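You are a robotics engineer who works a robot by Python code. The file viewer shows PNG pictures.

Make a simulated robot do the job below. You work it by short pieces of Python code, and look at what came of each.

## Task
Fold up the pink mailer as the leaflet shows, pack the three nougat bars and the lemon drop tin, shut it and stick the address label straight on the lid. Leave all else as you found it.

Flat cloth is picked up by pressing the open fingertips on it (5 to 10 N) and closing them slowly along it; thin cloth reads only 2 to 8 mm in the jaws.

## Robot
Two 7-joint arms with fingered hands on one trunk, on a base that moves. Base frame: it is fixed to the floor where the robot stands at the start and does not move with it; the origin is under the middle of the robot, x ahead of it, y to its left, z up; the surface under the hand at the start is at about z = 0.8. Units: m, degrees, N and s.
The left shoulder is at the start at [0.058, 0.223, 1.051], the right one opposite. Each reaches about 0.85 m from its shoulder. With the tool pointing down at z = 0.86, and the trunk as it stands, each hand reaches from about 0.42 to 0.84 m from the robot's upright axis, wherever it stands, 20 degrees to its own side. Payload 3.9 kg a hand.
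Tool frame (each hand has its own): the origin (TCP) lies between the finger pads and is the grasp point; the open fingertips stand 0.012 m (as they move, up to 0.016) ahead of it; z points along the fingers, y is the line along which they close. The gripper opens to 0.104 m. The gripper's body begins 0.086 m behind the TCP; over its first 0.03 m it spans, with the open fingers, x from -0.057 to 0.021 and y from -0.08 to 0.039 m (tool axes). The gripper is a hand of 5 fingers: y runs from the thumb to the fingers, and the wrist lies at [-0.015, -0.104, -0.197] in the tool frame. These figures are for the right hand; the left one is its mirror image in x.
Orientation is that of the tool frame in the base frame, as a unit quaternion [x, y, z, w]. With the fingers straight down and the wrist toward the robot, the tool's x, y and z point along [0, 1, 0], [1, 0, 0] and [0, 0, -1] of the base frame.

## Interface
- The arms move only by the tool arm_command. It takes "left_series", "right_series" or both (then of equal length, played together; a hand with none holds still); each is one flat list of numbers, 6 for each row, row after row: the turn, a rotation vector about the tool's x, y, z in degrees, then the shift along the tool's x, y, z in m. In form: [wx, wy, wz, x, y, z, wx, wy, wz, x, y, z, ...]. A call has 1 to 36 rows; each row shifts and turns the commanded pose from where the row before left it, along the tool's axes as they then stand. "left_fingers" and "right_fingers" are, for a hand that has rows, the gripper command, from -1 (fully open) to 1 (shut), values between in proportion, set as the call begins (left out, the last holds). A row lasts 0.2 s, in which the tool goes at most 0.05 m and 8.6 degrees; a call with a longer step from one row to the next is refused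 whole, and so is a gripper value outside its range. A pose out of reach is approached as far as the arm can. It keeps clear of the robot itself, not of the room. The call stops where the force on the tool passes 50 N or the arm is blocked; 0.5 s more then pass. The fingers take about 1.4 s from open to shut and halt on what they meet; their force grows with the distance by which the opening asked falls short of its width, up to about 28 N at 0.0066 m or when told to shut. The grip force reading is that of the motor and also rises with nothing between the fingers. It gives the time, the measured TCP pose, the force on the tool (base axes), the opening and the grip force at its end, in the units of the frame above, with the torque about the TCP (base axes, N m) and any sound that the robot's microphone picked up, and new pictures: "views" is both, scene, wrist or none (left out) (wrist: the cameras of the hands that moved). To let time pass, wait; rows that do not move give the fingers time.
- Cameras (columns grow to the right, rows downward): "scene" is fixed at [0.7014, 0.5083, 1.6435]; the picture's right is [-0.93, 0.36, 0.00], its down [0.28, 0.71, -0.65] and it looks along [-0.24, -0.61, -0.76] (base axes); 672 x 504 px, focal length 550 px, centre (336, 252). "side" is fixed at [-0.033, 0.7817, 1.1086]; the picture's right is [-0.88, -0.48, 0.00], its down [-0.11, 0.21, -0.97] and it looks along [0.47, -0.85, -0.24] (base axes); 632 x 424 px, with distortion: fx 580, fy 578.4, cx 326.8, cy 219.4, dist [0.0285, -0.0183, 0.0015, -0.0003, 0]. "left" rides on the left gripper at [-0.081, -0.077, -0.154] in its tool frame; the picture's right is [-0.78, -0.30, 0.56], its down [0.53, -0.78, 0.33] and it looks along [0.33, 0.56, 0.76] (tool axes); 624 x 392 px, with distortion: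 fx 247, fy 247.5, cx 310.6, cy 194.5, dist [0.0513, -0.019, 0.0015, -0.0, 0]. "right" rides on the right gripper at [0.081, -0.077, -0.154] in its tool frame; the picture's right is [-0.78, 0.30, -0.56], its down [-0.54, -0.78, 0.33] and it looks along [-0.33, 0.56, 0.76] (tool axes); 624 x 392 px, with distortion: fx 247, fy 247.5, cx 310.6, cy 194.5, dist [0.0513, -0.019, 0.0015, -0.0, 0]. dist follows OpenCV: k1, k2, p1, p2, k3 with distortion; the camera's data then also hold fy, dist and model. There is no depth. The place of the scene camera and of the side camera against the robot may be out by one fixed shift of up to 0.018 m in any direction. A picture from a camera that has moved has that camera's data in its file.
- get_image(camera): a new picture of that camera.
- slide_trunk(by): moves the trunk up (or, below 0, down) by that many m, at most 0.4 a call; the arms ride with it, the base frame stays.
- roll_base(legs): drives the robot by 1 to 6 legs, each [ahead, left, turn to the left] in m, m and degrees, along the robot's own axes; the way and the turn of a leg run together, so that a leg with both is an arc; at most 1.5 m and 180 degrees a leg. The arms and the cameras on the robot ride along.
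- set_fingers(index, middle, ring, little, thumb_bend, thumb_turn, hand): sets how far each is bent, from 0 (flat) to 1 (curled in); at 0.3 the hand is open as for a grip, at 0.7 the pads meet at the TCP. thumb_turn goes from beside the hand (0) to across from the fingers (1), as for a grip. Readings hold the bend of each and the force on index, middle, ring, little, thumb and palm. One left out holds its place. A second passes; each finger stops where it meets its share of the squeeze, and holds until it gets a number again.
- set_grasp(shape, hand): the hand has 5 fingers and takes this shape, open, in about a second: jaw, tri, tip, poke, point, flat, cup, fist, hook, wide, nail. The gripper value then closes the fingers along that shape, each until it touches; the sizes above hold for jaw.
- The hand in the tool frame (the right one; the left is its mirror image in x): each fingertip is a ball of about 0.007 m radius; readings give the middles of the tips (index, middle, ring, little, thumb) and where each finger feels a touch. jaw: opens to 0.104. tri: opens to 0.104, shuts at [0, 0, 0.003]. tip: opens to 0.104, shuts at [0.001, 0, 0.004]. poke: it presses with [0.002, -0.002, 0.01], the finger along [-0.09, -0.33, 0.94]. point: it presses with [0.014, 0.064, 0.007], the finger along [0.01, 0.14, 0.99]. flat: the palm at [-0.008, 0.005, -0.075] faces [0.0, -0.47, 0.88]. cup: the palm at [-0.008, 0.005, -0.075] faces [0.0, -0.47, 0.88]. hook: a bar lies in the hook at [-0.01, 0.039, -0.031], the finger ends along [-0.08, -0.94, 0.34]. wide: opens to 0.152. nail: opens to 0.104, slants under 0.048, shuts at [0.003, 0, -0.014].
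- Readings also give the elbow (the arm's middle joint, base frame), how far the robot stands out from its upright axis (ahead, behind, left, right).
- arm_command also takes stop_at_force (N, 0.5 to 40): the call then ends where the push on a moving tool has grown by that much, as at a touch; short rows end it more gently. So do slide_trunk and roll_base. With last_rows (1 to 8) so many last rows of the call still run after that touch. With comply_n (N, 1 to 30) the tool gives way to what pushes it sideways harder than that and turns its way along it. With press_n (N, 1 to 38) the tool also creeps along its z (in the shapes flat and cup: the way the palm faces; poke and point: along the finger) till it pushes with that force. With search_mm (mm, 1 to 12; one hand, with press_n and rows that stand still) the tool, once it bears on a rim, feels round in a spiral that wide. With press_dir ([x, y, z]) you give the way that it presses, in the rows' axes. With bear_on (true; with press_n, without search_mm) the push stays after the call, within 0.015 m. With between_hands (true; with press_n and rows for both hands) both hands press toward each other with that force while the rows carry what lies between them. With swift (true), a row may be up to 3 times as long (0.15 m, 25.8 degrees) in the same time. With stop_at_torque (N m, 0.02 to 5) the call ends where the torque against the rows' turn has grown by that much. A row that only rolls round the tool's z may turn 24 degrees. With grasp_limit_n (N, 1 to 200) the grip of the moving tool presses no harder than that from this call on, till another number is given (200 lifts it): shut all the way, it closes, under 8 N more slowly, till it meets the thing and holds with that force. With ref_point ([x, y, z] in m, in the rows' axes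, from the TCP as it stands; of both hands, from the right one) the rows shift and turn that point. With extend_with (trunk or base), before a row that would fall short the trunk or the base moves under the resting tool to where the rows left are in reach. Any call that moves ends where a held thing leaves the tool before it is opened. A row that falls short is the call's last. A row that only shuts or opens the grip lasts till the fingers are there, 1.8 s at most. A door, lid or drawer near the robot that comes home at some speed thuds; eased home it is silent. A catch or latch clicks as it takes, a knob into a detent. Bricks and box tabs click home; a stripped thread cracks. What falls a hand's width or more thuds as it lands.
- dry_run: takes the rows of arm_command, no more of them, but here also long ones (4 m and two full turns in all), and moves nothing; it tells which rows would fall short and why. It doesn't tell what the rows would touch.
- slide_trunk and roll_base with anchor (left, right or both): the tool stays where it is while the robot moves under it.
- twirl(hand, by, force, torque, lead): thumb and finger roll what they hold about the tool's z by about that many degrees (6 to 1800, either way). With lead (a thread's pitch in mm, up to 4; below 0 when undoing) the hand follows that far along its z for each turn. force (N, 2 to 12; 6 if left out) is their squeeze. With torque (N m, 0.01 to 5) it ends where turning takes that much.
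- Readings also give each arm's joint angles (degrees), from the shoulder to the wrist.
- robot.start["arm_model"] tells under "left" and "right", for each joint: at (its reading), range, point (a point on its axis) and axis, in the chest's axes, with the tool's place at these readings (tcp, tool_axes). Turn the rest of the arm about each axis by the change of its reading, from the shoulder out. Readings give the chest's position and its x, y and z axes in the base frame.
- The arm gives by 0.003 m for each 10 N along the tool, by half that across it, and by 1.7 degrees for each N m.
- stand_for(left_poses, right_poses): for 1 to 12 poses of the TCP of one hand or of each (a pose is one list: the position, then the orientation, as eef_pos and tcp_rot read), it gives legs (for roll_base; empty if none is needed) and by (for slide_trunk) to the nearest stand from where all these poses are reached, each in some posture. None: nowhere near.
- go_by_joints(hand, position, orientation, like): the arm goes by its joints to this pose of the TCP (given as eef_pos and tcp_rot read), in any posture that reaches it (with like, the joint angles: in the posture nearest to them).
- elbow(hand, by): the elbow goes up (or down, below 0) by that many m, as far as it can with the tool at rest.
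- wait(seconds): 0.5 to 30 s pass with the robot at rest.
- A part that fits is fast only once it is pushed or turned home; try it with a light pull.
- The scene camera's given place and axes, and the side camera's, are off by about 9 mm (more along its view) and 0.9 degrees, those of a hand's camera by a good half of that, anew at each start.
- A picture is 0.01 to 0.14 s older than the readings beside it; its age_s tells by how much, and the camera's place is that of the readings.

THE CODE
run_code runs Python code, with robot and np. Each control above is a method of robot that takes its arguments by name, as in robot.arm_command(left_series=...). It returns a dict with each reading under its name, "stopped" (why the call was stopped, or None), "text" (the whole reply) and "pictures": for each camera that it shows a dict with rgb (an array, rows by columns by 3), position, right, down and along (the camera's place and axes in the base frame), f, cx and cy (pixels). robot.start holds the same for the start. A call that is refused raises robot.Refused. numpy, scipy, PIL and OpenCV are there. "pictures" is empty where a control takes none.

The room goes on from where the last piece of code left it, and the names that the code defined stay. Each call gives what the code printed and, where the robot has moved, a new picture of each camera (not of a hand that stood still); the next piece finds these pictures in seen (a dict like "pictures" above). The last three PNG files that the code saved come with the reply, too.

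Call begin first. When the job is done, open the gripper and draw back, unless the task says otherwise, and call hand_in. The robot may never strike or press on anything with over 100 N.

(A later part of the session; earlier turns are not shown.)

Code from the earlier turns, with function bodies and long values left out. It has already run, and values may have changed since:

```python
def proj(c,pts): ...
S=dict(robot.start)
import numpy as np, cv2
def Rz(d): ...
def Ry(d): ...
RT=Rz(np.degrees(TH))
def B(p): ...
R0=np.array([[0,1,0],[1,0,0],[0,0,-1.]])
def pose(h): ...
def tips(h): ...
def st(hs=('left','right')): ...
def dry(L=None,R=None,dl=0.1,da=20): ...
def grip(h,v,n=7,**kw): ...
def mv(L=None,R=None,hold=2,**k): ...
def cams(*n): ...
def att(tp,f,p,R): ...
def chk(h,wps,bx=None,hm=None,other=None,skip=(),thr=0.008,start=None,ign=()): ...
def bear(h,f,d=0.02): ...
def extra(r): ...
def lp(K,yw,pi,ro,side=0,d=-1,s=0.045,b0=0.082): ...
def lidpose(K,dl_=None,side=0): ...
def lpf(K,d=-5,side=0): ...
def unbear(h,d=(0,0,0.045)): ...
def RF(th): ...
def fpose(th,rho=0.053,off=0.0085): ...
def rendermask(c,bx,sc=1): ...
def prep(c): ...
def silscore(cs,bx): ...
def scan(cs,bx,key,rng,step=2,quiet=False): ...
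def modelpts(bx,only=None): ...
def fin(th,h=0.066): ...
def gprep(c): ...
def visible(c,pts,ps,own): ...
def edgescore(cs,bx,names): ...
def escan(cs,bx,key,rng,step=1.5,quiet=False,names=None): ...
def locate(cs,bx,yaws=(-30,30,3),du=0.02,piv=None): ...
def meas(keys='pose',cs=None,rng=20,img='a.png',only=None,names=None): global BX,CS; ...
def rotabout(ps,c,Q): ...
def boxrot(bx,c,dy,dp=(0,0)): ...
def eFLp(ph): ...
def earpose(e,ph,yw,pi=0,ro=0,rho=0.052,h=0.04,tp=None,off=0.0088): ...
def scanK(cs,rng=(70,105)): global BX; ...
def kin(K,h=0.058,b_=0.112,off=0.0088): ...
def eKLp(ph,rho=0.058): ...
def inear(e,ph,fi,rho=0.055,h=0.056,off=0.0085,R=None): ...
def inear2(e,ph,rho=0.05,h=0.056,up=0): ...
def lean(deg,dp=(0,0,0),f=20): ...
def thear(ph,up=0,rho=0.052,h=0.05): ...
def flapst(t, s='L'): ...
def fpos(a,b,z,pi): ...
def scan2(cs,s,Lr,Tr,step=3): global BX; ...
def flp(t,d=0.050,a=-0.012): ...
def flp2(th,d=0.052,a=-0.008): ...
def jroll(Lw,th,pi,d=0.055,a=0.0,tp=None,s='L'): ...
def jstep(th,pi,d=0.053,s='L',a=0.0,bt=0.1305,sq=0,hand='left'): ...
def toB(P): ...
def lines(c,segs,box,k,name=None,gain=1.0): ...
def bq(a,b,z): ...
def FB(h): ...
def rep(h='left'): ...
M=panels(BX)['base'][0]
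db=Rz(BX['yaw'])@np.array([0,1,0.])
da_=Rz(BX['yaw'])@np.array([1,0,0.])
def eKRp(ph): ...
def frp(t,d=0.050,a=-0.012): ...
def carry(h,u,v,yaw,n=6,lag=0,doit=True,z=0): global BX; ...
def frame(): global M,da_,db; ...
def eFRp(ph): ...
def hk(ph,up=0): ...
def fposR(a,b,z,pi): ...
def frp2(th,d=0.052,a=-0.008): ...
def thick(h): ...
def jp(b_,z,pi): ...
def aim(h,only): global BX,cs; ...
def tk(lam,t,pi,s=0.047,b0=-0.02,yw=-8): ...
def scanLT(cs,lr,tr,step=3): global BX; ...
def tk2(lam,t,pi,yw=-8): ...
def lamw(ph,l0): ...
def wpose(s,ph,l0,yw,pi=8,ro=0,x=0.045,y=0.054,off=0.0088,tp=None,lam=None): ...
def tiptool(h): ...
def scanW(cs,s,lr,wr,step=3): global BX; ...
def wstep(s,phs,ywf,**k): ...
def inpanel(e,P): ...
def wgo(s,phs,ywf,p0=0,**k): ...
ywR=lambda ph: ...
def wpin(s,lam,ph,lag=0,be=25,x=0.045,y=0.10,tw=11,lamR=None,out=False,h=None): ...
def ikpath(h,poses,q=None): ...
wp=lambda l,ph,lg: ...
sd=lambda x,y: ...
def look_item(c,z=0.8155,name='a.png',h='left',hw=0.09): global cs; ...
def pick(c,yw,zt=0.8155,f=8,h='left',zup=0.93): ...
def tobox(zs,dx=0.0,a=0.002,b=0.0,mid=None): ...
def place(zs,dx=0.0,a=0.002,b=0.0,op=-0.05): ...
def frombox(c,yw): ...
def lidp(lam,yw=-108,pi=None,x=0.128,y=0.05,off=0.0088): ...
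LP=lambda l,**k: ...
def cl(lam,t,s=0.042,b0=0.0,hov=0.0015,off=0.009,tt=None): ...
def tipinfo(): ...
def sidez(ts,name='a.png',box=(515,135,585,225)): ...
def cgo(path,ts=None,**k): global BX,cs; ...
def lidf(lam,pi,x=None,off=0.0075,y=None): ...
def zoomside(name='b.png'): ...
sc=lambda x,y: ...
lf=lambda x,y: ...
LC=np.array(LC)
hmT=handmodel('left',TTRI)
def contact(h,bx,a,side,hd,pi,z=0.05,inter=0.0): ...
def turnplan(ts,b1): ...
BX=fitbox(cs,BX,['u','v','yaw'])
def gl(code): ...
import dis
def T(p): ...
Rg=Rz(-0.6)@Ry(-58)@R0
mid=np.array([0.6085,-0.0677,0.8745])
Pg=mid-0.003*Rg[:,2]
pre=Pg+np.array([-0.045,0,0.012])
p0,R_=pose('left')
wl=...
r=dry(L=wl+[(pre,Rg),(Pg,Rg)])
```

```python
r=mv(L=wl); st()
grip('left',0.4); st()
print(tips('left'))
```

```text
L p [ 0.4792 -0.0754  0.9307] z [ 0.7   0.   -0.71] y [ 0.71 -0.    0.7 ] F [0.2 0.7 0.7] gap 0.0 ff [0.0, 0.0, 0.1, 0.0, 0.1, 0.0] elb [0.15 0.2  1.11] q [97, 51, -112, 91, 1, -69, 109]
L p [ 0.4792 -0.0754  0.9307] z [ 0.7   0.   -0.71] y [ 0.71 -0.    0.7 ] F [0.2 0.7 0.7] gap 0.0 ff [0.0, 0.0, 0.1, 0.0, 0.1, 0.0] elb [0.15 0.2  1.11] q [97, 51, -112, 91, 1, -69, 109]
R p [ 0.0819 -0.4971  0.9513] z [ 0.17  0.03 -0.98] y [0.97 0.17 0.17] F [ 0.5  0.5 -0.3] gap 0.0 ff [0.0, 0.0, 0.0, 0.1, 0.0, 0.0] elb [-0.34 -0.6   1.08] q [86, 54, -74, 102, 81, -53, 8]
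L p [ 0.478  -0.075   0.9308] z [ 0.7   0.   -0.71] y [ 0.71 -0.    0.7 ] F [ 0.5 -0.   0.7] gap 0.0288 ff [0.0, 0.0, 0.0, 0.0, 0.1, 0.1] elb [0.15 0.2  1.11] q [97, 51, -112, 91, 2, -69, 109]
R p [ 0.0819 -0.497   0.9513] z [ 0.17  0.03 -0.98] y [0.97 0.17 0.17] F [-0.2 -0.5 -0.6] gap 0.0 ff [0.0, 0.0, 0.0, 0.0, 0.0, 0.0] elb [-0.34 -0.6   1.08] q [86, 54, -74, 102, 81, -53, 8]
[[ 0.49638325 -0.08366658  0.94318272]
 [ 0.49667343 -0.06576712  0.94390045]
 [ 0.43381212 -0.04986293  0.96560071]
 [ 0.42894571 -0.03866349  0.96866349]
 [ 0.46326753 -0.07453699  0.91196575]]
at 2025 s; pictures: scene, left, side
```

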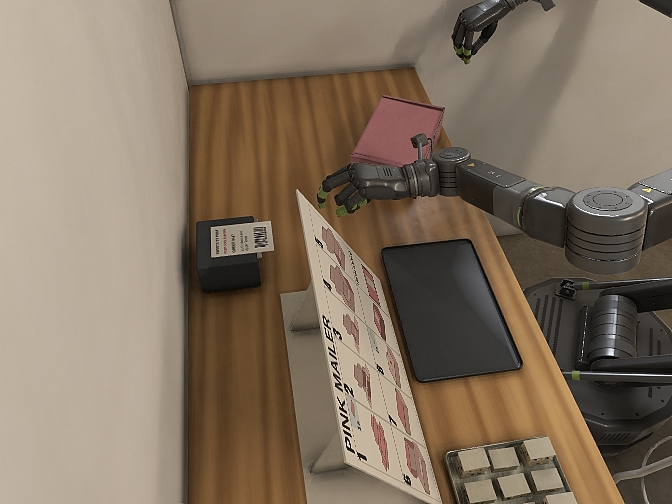

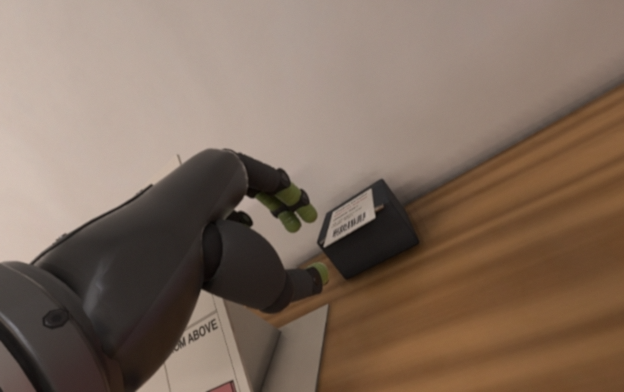

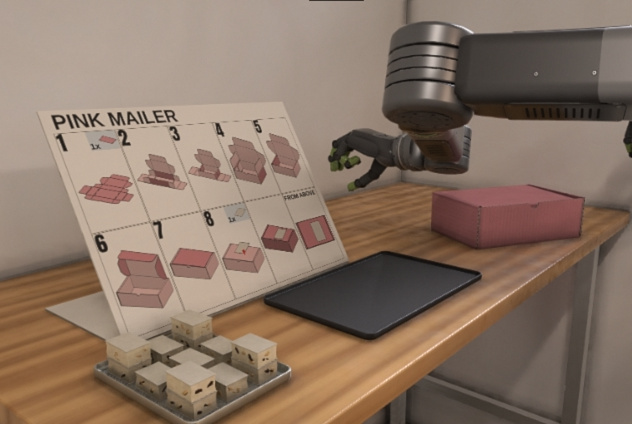

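```python
from PIL import Image, ImageDraw
r=mv(L=[(pre,Rg)],stop_at_force=6); st()
cs=cams(); print(tips('left'))
def zoom(c_,P,hw=70,k=6,pts=None,pts2=None):
    x,y=proj(c_,np.array([P]))[0][:2]
    x0,y0=int(x-hw),int(y-hw*0.75)
    im=Image.fromarray(c_['rgb']).crop((x0,y0,x0+2*hw,y0+int(1.5*hw))).resize((2*hw*k,int(1.5*hw)*k),Image.BICUBIC)
    d=ImageDraw.Draw(im)
    for pp,col in ((pts,(255,0,0)),(pts2,(0,255,255))):
        if pp is None: continue
        for q_ in proj(c_,np.array(pp)):
            X,Y=(q_[0]-x0+0.5)*k,(q_[1]-y0+0.5)*k
            d.ellipse([X-3,Y-3,X+3,Y+3],outline=col)
    return im,(x0,y0,k)
i1,o1=zoom(cs[0],mid,60,7,LC[:4],tips('left'));i2,o2=zoom(cs[2],mid,105,4,LC[:4],tips('left'))
i1.save('a.png');i2.save('b.png');print(o1,o2)
```

```text
L p [ 0.5612 -0.067   0.8877] z [ 0.85 -0.01 -0.53] y [ 0.53 -0.    0.85] F [-0.5 -0.2 -0.2] gap 0.0288 ff [0.1, 0.0, 0.0, 0.0, 0.1, 0.0] elb [0.16 0.15 1.06] q [85, 40, -113, 62, -19, -60, 129]
L p [ 0.5612 -0.067   0.8877] z [ 0.85 -0.01 -0.53] y [ 0.53 -0.    0.85] F [-0.5 -0.2 -0.2] gap 0.0288 ff [0.1, 0.0, 0.0, 0.0, 0.1, 0.0] elb [0.16 0.15 1.06] q [85, 40, -113, 62, -19, -60, 129]
R p [ 0.0819 -0.497   0.9513] z [ 0.17  0.03 -0.98] y [0.97 0.18 0.17] F [-0.4 -0.3  0. ] gap 0.0 ff [0.1, 0.0, 0.0, 0.0, 0.0, 0.1] elb [-0.35 -0.6   1.08] q [86, 54, -74, 103, 81, -53, 8]
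[[ 0.5763031  -0.07586804  0.90392307]
 [ 0.5765568  -0.05796966  0.90468038]
 [ 0.51054029 -0.04157187  0.91163182]
 [ 0.50519167 -0.03033162  0.91351306]
 [ 0.55115279 -0.06656704  0.8660357 ]]
(205, 190, 7) (225, 162, 4)
at 2029 s; pictures: scene, left, side, a.png, b.png
```

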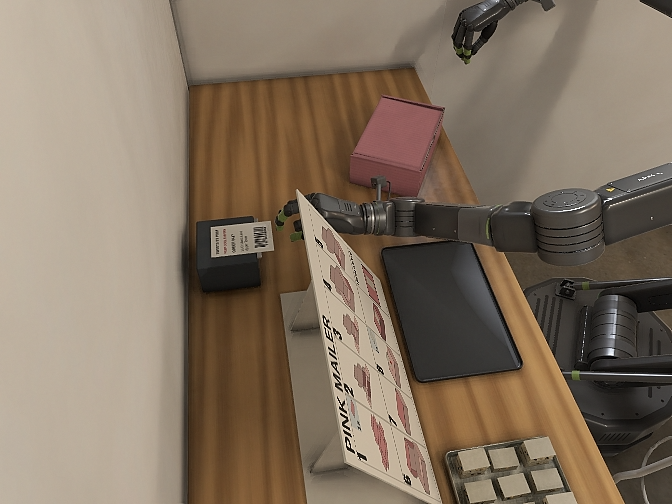

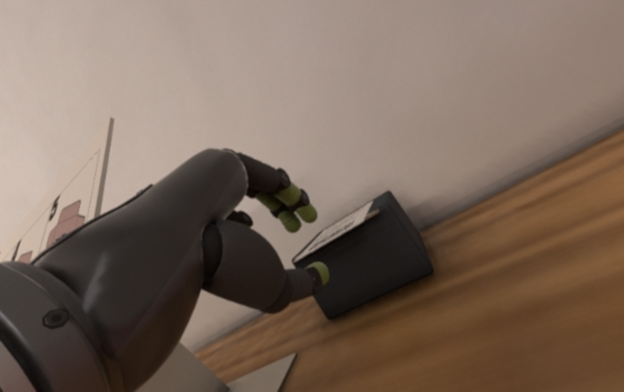

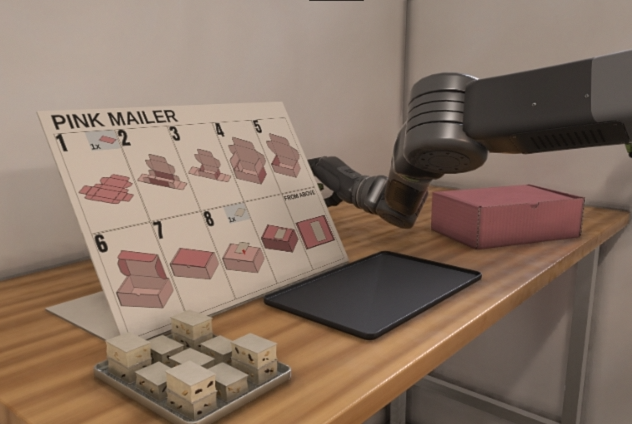

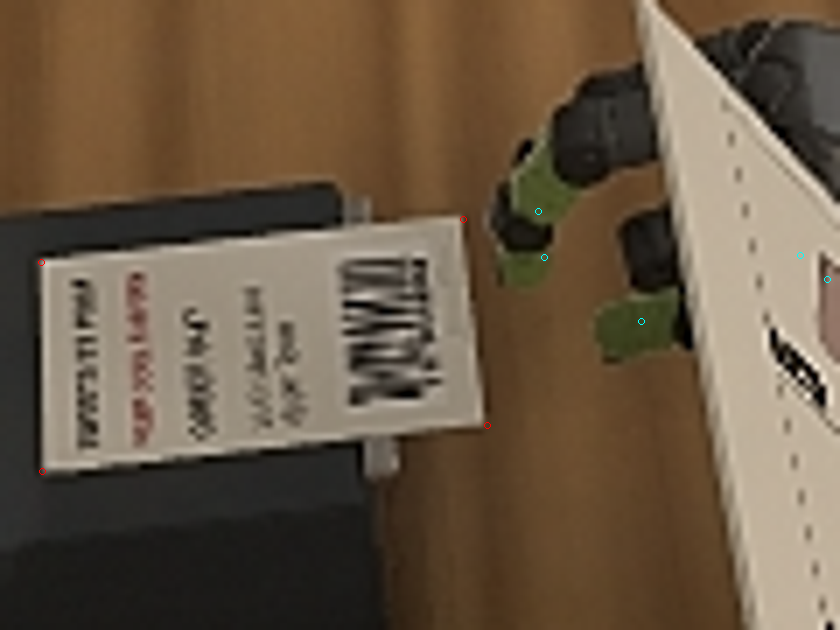

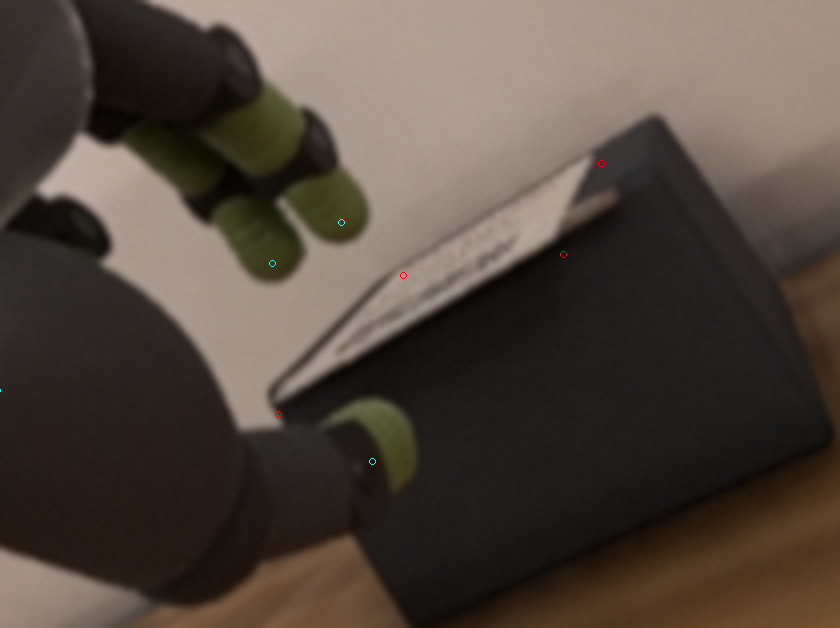

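```python
mid=np.array([0.606,-0.0677,0.8745]); Pg=mid-0.003*Rg[:,2]
r=mv(L=[(Pg+np.array([-0.03,0,0.002]),Rg),(Pg,Rg)],stop_at_force=3); st()
cs=cams(); print(tips('left'))
i1,o1=zoom(cs[0],mid,60,7,LC[:4],tips('left'));i2,o2=zoom(cs[2],mid,105,4,LC[:4],tips('left'))
i1.save('a.png');i2.save('b.png');print(o1,o2)
```

```text
L p [ 0.6032 -0.0679  0.8757] z [ 0.85 -0.01 -0.53] y [ 0.53 -0.    0.85] F [ 0.3  0.1 -0.7] gap 0.0288 ff [0.1, 0.0, 0.0, 0.1, 0.0, 0.0] elb [0.16 0.11 1.03] q [82, 33, -111, 42, -22, -49, 134]
L p [ 0.6032 -0.0679  0.8757] z [ 0.85 -0.01 -0.53] y [ 0.53 -0.    0.85] F [ 0.3  0.1 -0.7] gap 0.0288 ff [0.1, 0.0, 0.0, 0.1, 0.0, 0.0] elb [0.16 0.11 1.03] q [82, 33, -111, 42, -22, -49, 134]
R p [ 0.0818 -0.497   0.9513] z [ 0.17  0.03 -0.98] y [0.97 0.17 0.17] F [-0.2 -0.2 -0.3] gap 0.0 ff [0.0, 0.0, 0.1, 0.0, 0.0, 0.1] elb [-0.35 -0.6   1.08] q [86, 54, -74, 103, 81, -53, 8]
[[ 0.61826388 -0.07673583  0.89192307]
 [ 0.61851758 -0.05883745  0.89268038]
 [ 0.55250107 -0.04243966  0.89963182]
 [ 0.54715245 -0.03119941  0.90151306]
 [ 0.59311357 -0.06743483  0.8540357 ]]
(207, 190, 7) (205, 165, 4)
at 2032 s; pictures: scene, left, side, a.png, b.png
```

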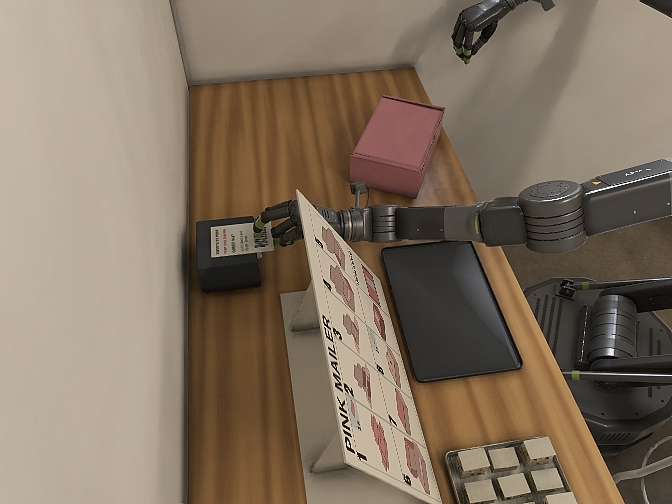

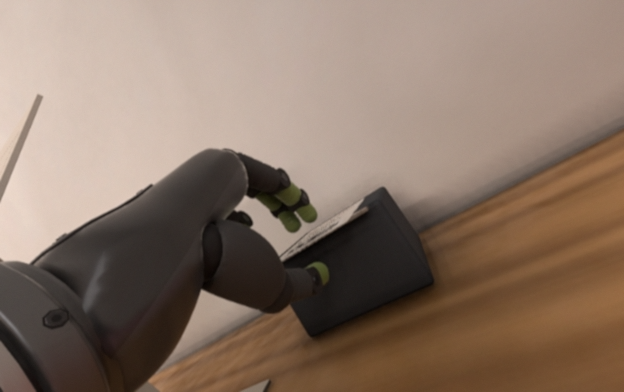

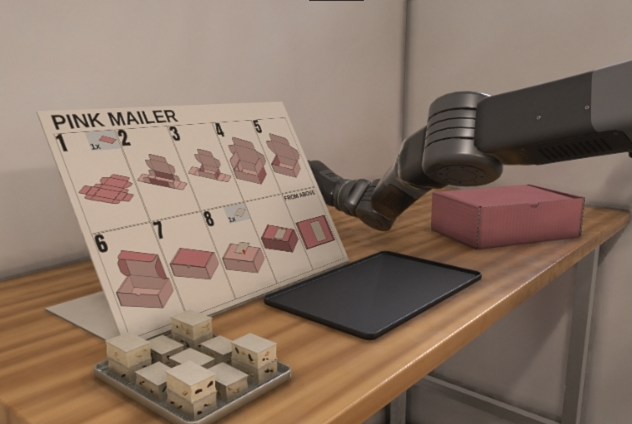

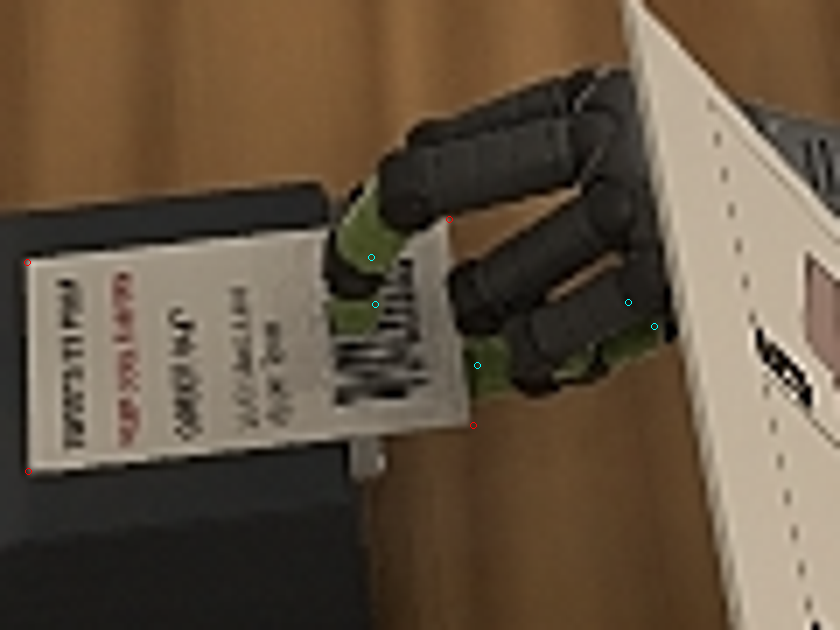

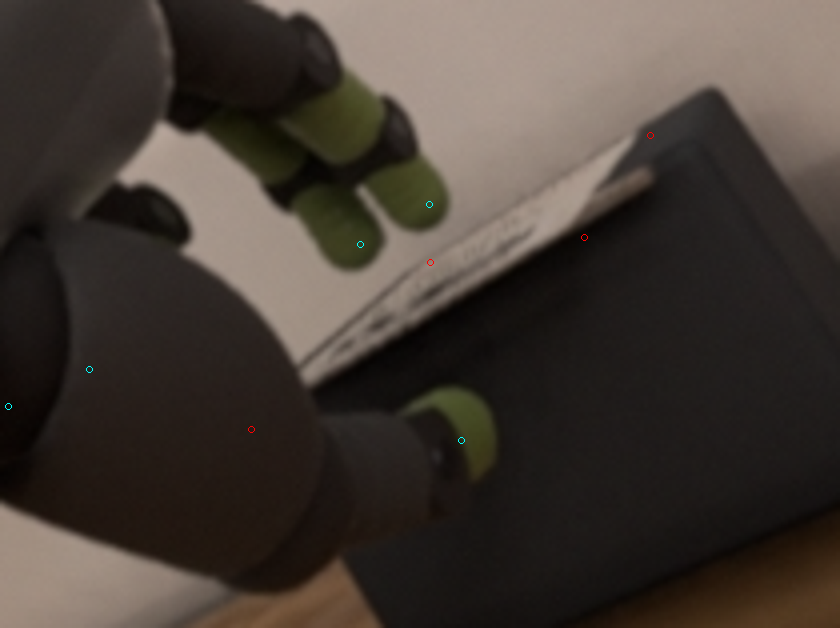

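```python
grip('left',0.75,n=4); st()
grip('left',1.0,n=8,grasp_limit_n=10); st()
cs=cams(); print(tips('left'))
i1,o1=zoom(cs[0],mid,60,7,LC[:4],tips('left'));i2,o2=zoom(cs[2],mid,105,4,LC[:4],tips('left'))
i1.save('a.png');i2.save('b.png');print(o1,o2)
print(S['text'][-900:] if 'text' in S else '')
```

```text
L p [ 0.6031 -0.0682  0.8757] z [ 0.85 -0.01 -0.53] y [ 0.53 -0.    0.85] F [-0.5 -0.8 -0.3] gap 0.0121 ff [0.0, 0.0, 0.1, 0.0, 0.0, 0.0] elb [0.16 0.1  1.03] q [82, 33, -111, 42, -22, -49, 134]
R p [ 0.0819 -0.4971  0.9513] z [ 0.17  0.03 -0.98] y [0.97 0.17 0.17] F [-0.2  0.1 -1.4] gap 0.0 ff [0.0, 0.0, 0.0, 0.1, 0.0, 0.0] elb [-0.35 -0.6   1.08] q [86, 54, -74, 103, 81, -53, 8]
L p [ 0.6046 -0.069   0.8759] z [ 0.85 -0.02 -0.52] y [ 0.52 -0.01  0.85] F [1.5 0.6 2.3] gap 0.0022 ff [6.5, 6.0, 0.0, 0.0, 10.2, 0.1] elb [0.16 0.1  1.03] q [81, 33, -111, 41, -23, -49, 135]
R p [ 0.0818 -0.4971  0.9513] z [ 0.17  0.03 -0.98] y [0.97 0.17 0.17] F [-0.3 -0.2 -0.5] gap 0.0 ff [0.0, 0.1, 0.1, 0.0, 0.0, 0.1] elb [-0.35 -0.6   1.08] q [86, 54, -74, 102, 81, -53, 8]
[[ 0.61123173 -0.07799824  0.87936532]
 [ 0.61250576 -0.06001863  0.8796973 ]
 [ 0.54705658 -0.04321284  0.90500642]
 [ 0.54235347 -0.03101648  0.90707271]
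 [ 0.60180585 -0.06793902  0.86788252]]
(207, 190, 7) (203, 165, 4)
707, 0.702, 0.062, 0.062]
right_ft_force: [-0.3, -0.1, -0.5]
right_mean force: [0.11, 0.05, -0.25]
right_moment: [-0.02, 0.0, -0.03]
right_finger_gap: 0.0
right_gripper_force: 27.6
right_shape: jaw
right_bend: [0.71, 0.72, 0.71, 0.71, 0.77, 1.0]
right_finger forces: [0.0, 0.1, 0.1, 0.0, 0.0, 0.1]
right_fingertips: [[0.0065, 0.0017, 0.0045], [-0.0099, 0.0004, 0.0033], [-0.0281, 0.0023, 0.0001], [-0.0419, 0.006, -0.0117], [-0.0001, 0.0031, -0.0006]]
right_joint angles: [86.1, 54.2, -73.7, 102.5, 80.6, -52.8, 7.6]
right_elbow: [-0.4493, -0.5258, 1.0792]
left joints allow a turn about the tool's z of: [70.0, -40.0]
trunk travel left (down, up): [-0.227, 0.164]
robot x, y, heading: [-0.3185, -0.0078, -41.3]
stands out: [0.807, 0.403, 0.5, 0.551]
chest position: [-0.3156, -0.0087, 1.1113]
chest axes: [[0.7469, -0.6574, -0.0993], [0.6607, 0.7506, 0.0], [0.0746, -0.0656, 0.9951]]
stops so far: 1
at 2036 s; pictures: scene, left, side, a.png, b.png
```

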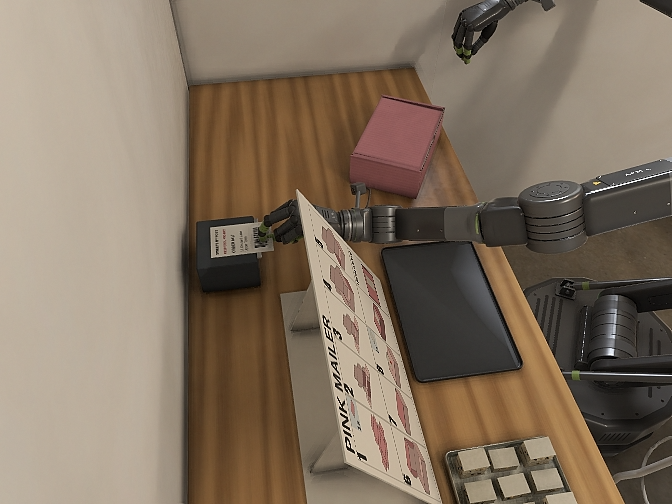

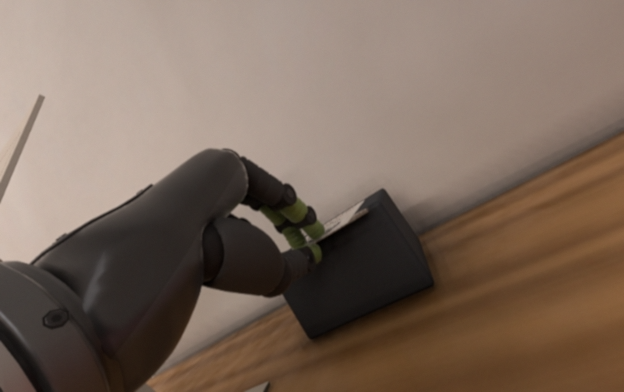

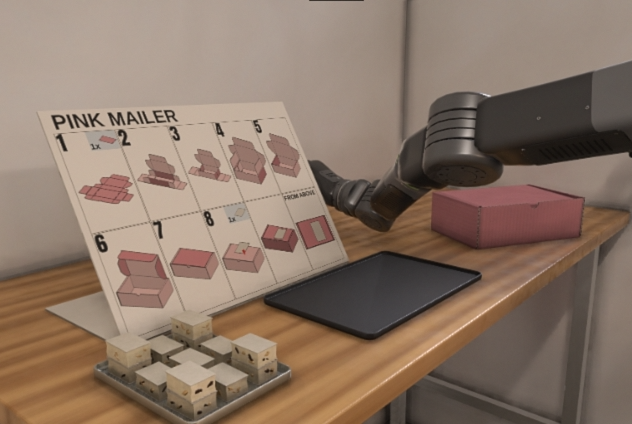

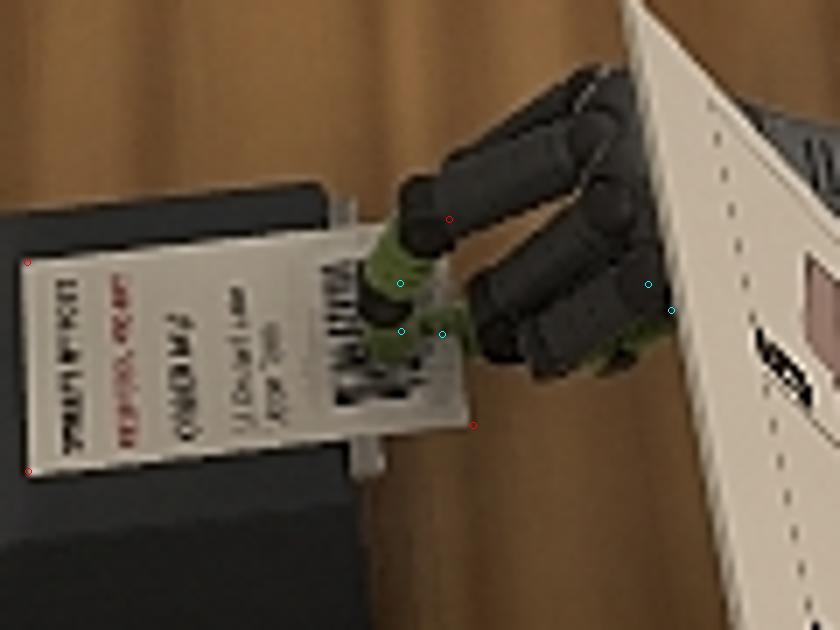

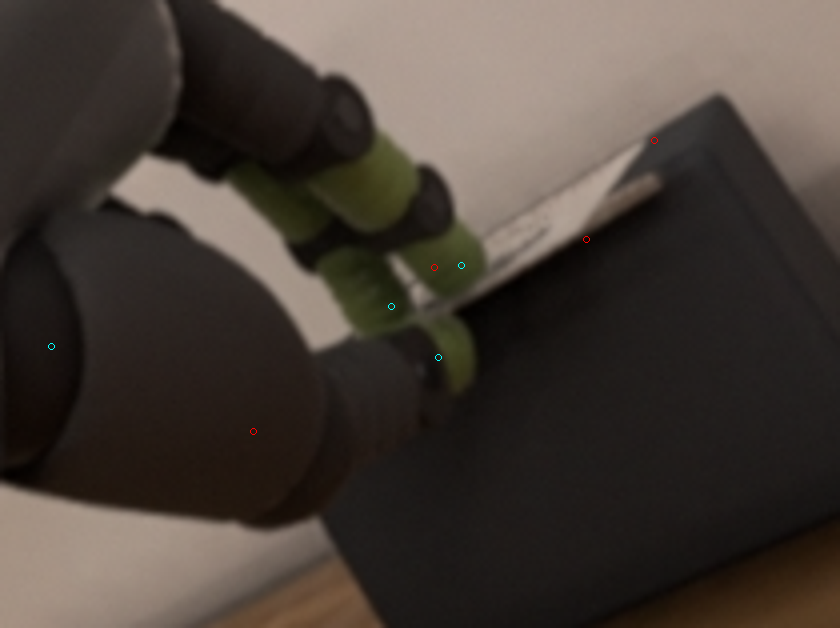

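```python
p0,R_=pose('left')
for d_ in ([-0.004,0,0.003],[-0.010,0,0.007]):
    r=mv(L=[(p0+np.array(d_),Rg)],dl=0.002,stop_at_force=8); print(tips('left').round(4)[[0,1,4]].tolist())
cs=cams()
i1,o1=zoom(cs[0],mid,60,7,LC[:4],tips('left'));i2,o2=zoom(cs[2],mid,105,4,LC[:4],tips('left'))
i1.save('a.png');i2.save('b.png');print(o1,o2)
```

```text
L p [ 0.5986 -0.0697  0.8793] z [ 0.85 -0.   -0.53] y [ 0.53 -0.01  0.85] F [-0.7  0.2  2.1] gap 0.0022 ff [6.6, 5.7, 0.0, 0.0, 10.3, 0.0] elb [0.16 0.11 1.03] q [82, 34, -111, 44, -22, -51, 133]
  err left [-0.002  -0.0007  0.0004] 0.3
[[0.6054, -0.0786, 0.8827], [0.6064, -0.0606, 0.8831], [0.5958, -0.0686, 0.8713]]
L p [ 0.5968 -0.0685  0.883 ] z [ 0.85 -0.   -0.53] y [ 0.53 -0.    0.85] F [-0.5  0.1  1.8] gap 0.0021 ff [6.5, 4.3, 0.1, 0.0, 9.2, 0.0] elb [0.16 0.11 1.04] q [84, 35, -114, 47, -19, -52, 133]
  err left [0.0022 0.0005 0.0001] 0.2
[[0.6036, -0.0774, 0.8864], [0.6031, -0.0587, 0.8872], [0.5939, -0.0675, 0.875]]
(207, 190, 7) (213, 169, 4)
at 2039 s; pictures: scene, left, side, a.png, b.png
```

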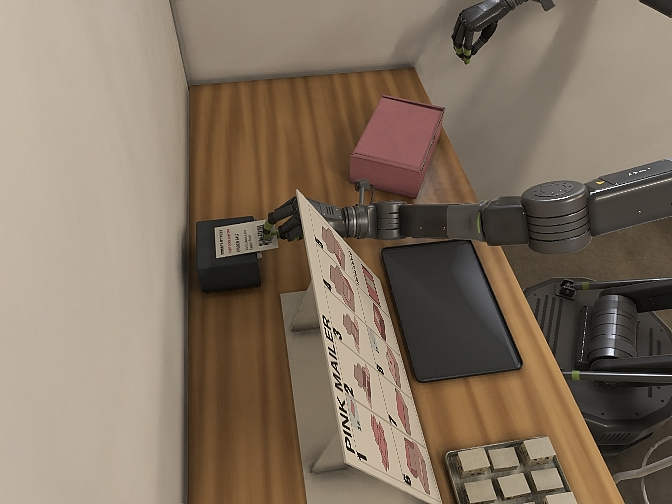

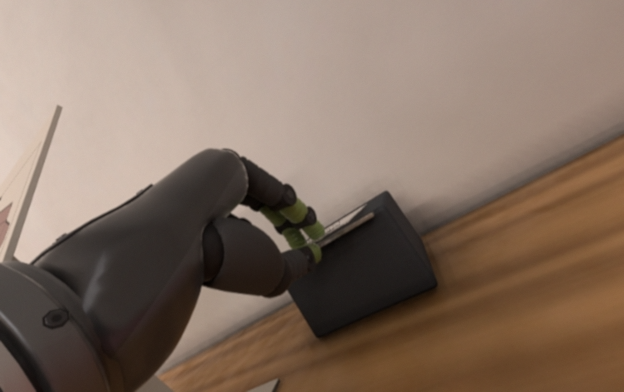

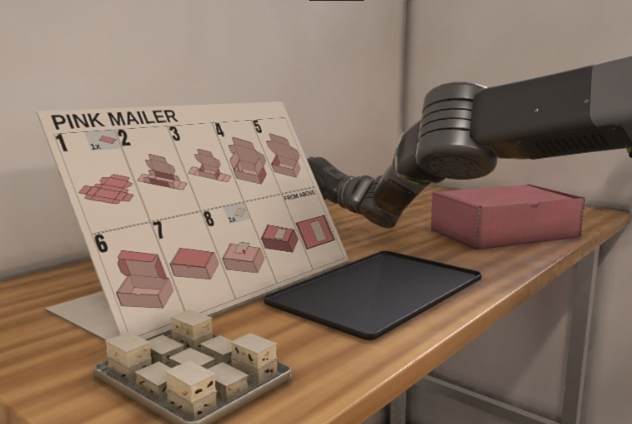

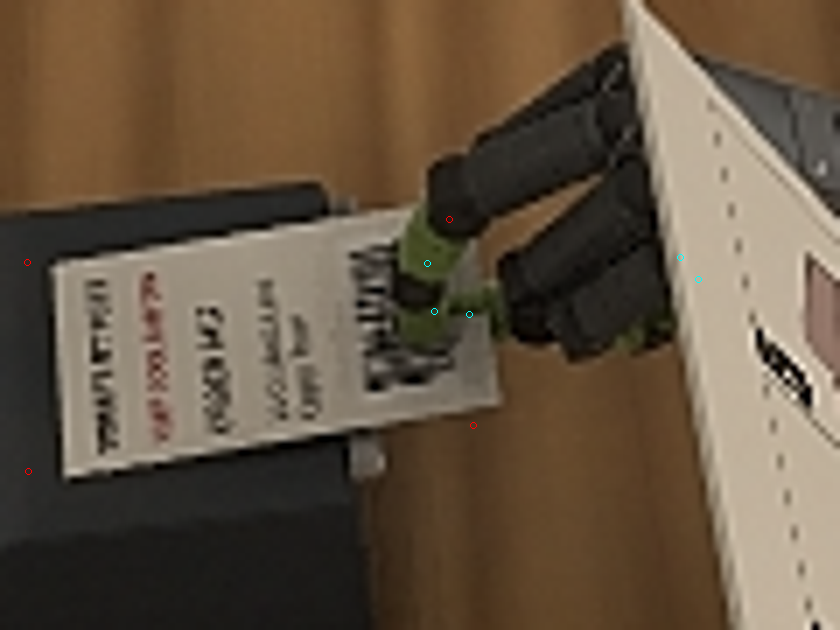

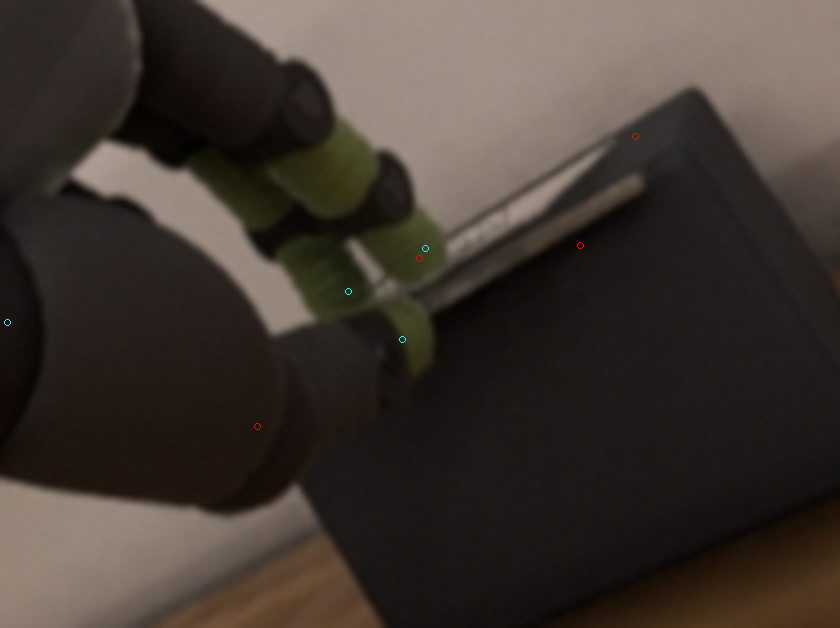

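```python
p0,R_=pose('left')
r=mv(L=[(p0+np.array([-0.008,0,0.025]),Rg)],dl=0.004,stop_at_force=8); print(tips('left').round(4)[[0,1,4]].tolist())
cs=cams(); i0,_=zoom(cs[2],mid+np.array([0,0,.03]),105,4)
r=mv(L=[(p0+np.array([-0.02,0,0.07]),Rg)],dl=0.006,stop_at_force=8); print(tips('left').round(4)[[0,1,4]].tolist())
cs=cams(); pm=pose('left')[0]+np.array([0.03,0,-0.02])
i1,o1=zoom(cs[0],pm,60,7,None,tips('left'));i2,o2=zoom(cs[2],pm,105,4,None,tips('left'))
i0.save('c.png');i1.save('a.png');i2.save('b.png');print(o1,o2)
```

```text
L p [ 0.5871 -0.0672  0.9076] z [ 0.85 -0.01 -0.53] y [ 0.53 -0.01  0.85] F [-0.2  0.3  0.1] gap 0.0002 ff [4.7, 3.0, 0.0, 0.0, 7.3, 0.0] elb [0.16 0.13 1.06] q [87, 39, -112, 55, -18, -54, 128]
  err left [-0.0017  0.0013 -0.0004] 0.3
[[0.5925, -0.0762, 0.9088], [0.5916, -0.0586, 0.9103], [0.5853, -0.0666, 0.9007]]
L p [ 0.5781 -0.0678  0.9533] z [ 0.85 -0.02 -0.53] y [ 0.53 -0.    0.85] F [0.7 1.6 0.5] gap 0.0 ff [4.0, 3.4, 0.0, 0.1, 7.5, 0.0] elb [0.16 0.15 1.09] q [92, 43, -113, 64, -14, -56, 123]
[[0.5835, -0.0774, 0.9546], [0.5844, -0.0593, 0.9563], [0.5769, -0.0667, 0.9465]]
(203, 168, 7) (226, 170, 4)
at 2044 s; pictures: scene, left, side, c.png, a.png, b.png
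```

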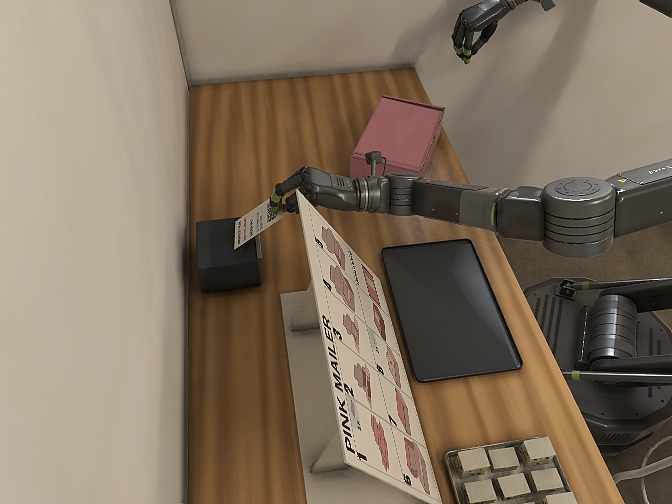

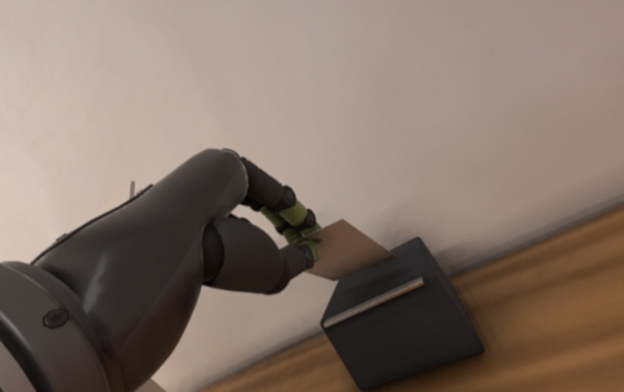

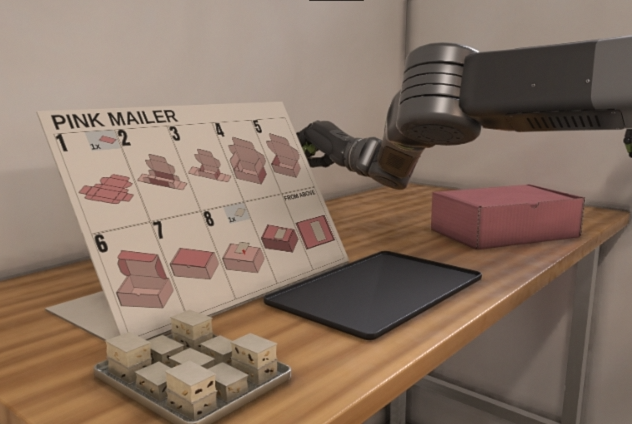

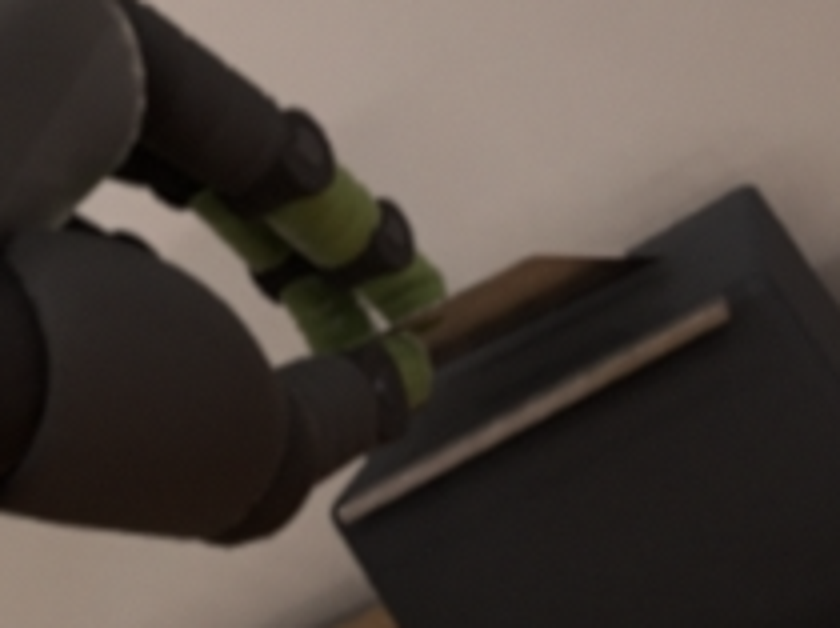

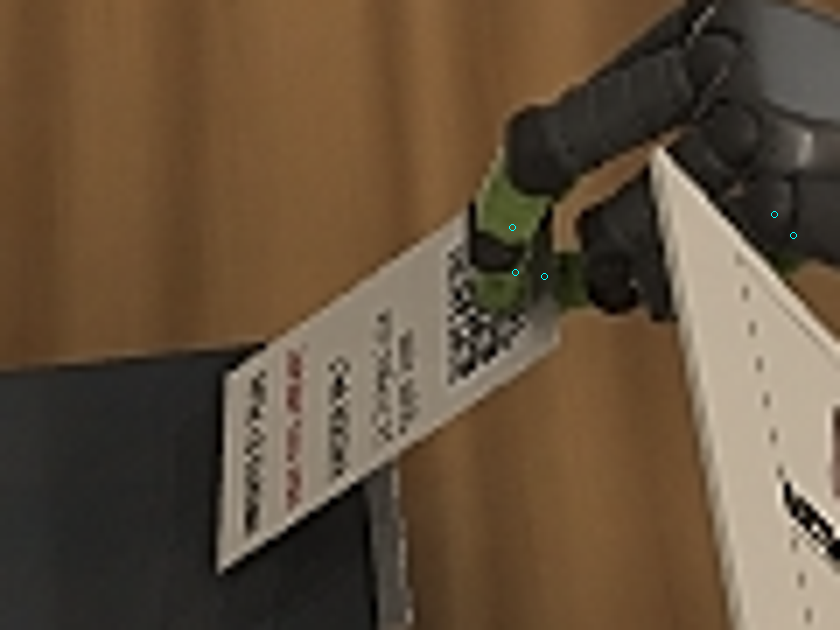

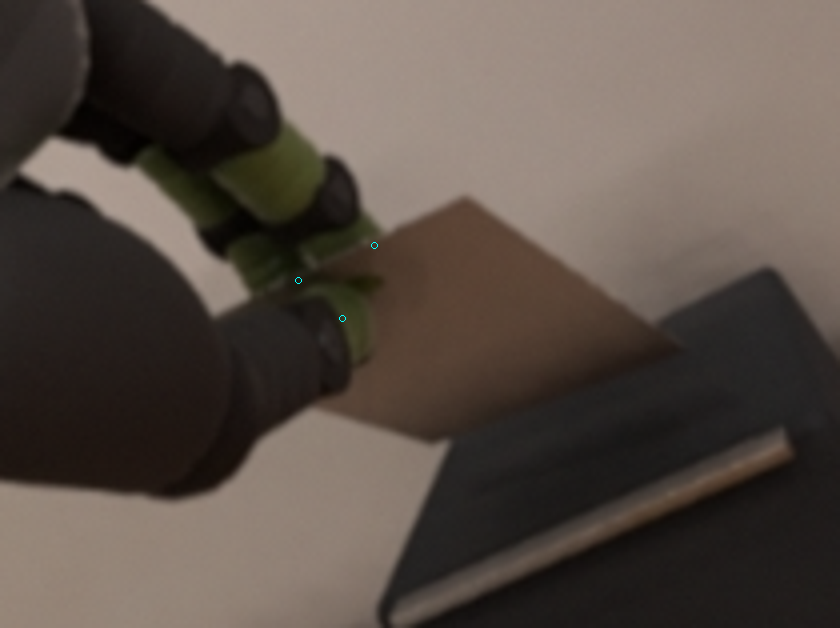

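```python
p0,R_=pose('left')
r=mv(L=[(np.array([0.565,-0.075,0.985]),Rg),(np.array([0.46,-0.11,0.985]),Rz(-5)@Ry(-58)@R0)],dl=0.012,da=3); print(tips('left').round(4)[[0,1,4]].tolist())
print(BX)
frame()
print(M,da_,db)
cs=cams(); pm=pose('left')[0]+np.array([0.04,0,-0.03])
i1,o1=zoom(cs[0],pm,60,7,None,tips('left'));i2,o2=zoom(cs[2],pm,105,4,None,tips('left'));i3,o3=zoom(cs[3],pm,70,6,None,tips('left'))
i1.save('a.png');i2.save('b.png');i3.save('c.png');print(o1,o2,o3)
```

```text
L p [ 0.4598 -0.1111  0.9828] z [ 0.84 -0.07 -0.53] y [ 0.53 -0.05  0.85] F [ 0.3 -0.   0.3] gap 0.0 ff [4.2, 3.6, 0.0, 0.0, 7.9, 0.0] elb [0.15 0.2  1.11] q [98, 50, -112, 96, -12, -75, 113]
  err left [-0.0002 -0.0011 -0.0022] 0.5
[[0.4646, -0.121, 0.984], [0.4667, -0.103, 0.9859], [0.4581, -0.1108, 0.9772]]
{'F': 91.10236682716537, 'K': 89, 'eFL': 90, 'eFR': 89, 'eKL': 90, 'eKR': 89, 'L': 90, 'R': 89.02559071300708, 'L1': 90, 'L2': 90, 'R1': 90, 'R2': 90, 'lid': 93, 'wL': 104.17211442743624, 'wR': 98.31783551747876, 'tuck': 89, 'u': 0.27827963237978687, 'v': -0.3374097078718178, 'yaw': -28.41698449247579, 'pitch': 0, 'z': 0.8015}
[[ 0.87950754  0.47588495  0.          0.27827963]
 [-0.47588495  0.87950754  0.         -0.33740971]
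 [ 0.          0.          1.          0.8015    ]
 [ 0.          0.          0.          1.        ]] [ 0.87950754 -0.47588495  0.        ] [0.47588495 0.87950754 0.        ]
(258, 138, 7) (231, 180, 4) (279, 108, 6)
at 2047 s; pictures: scene, left, side, a.png, b.png, c.png
```

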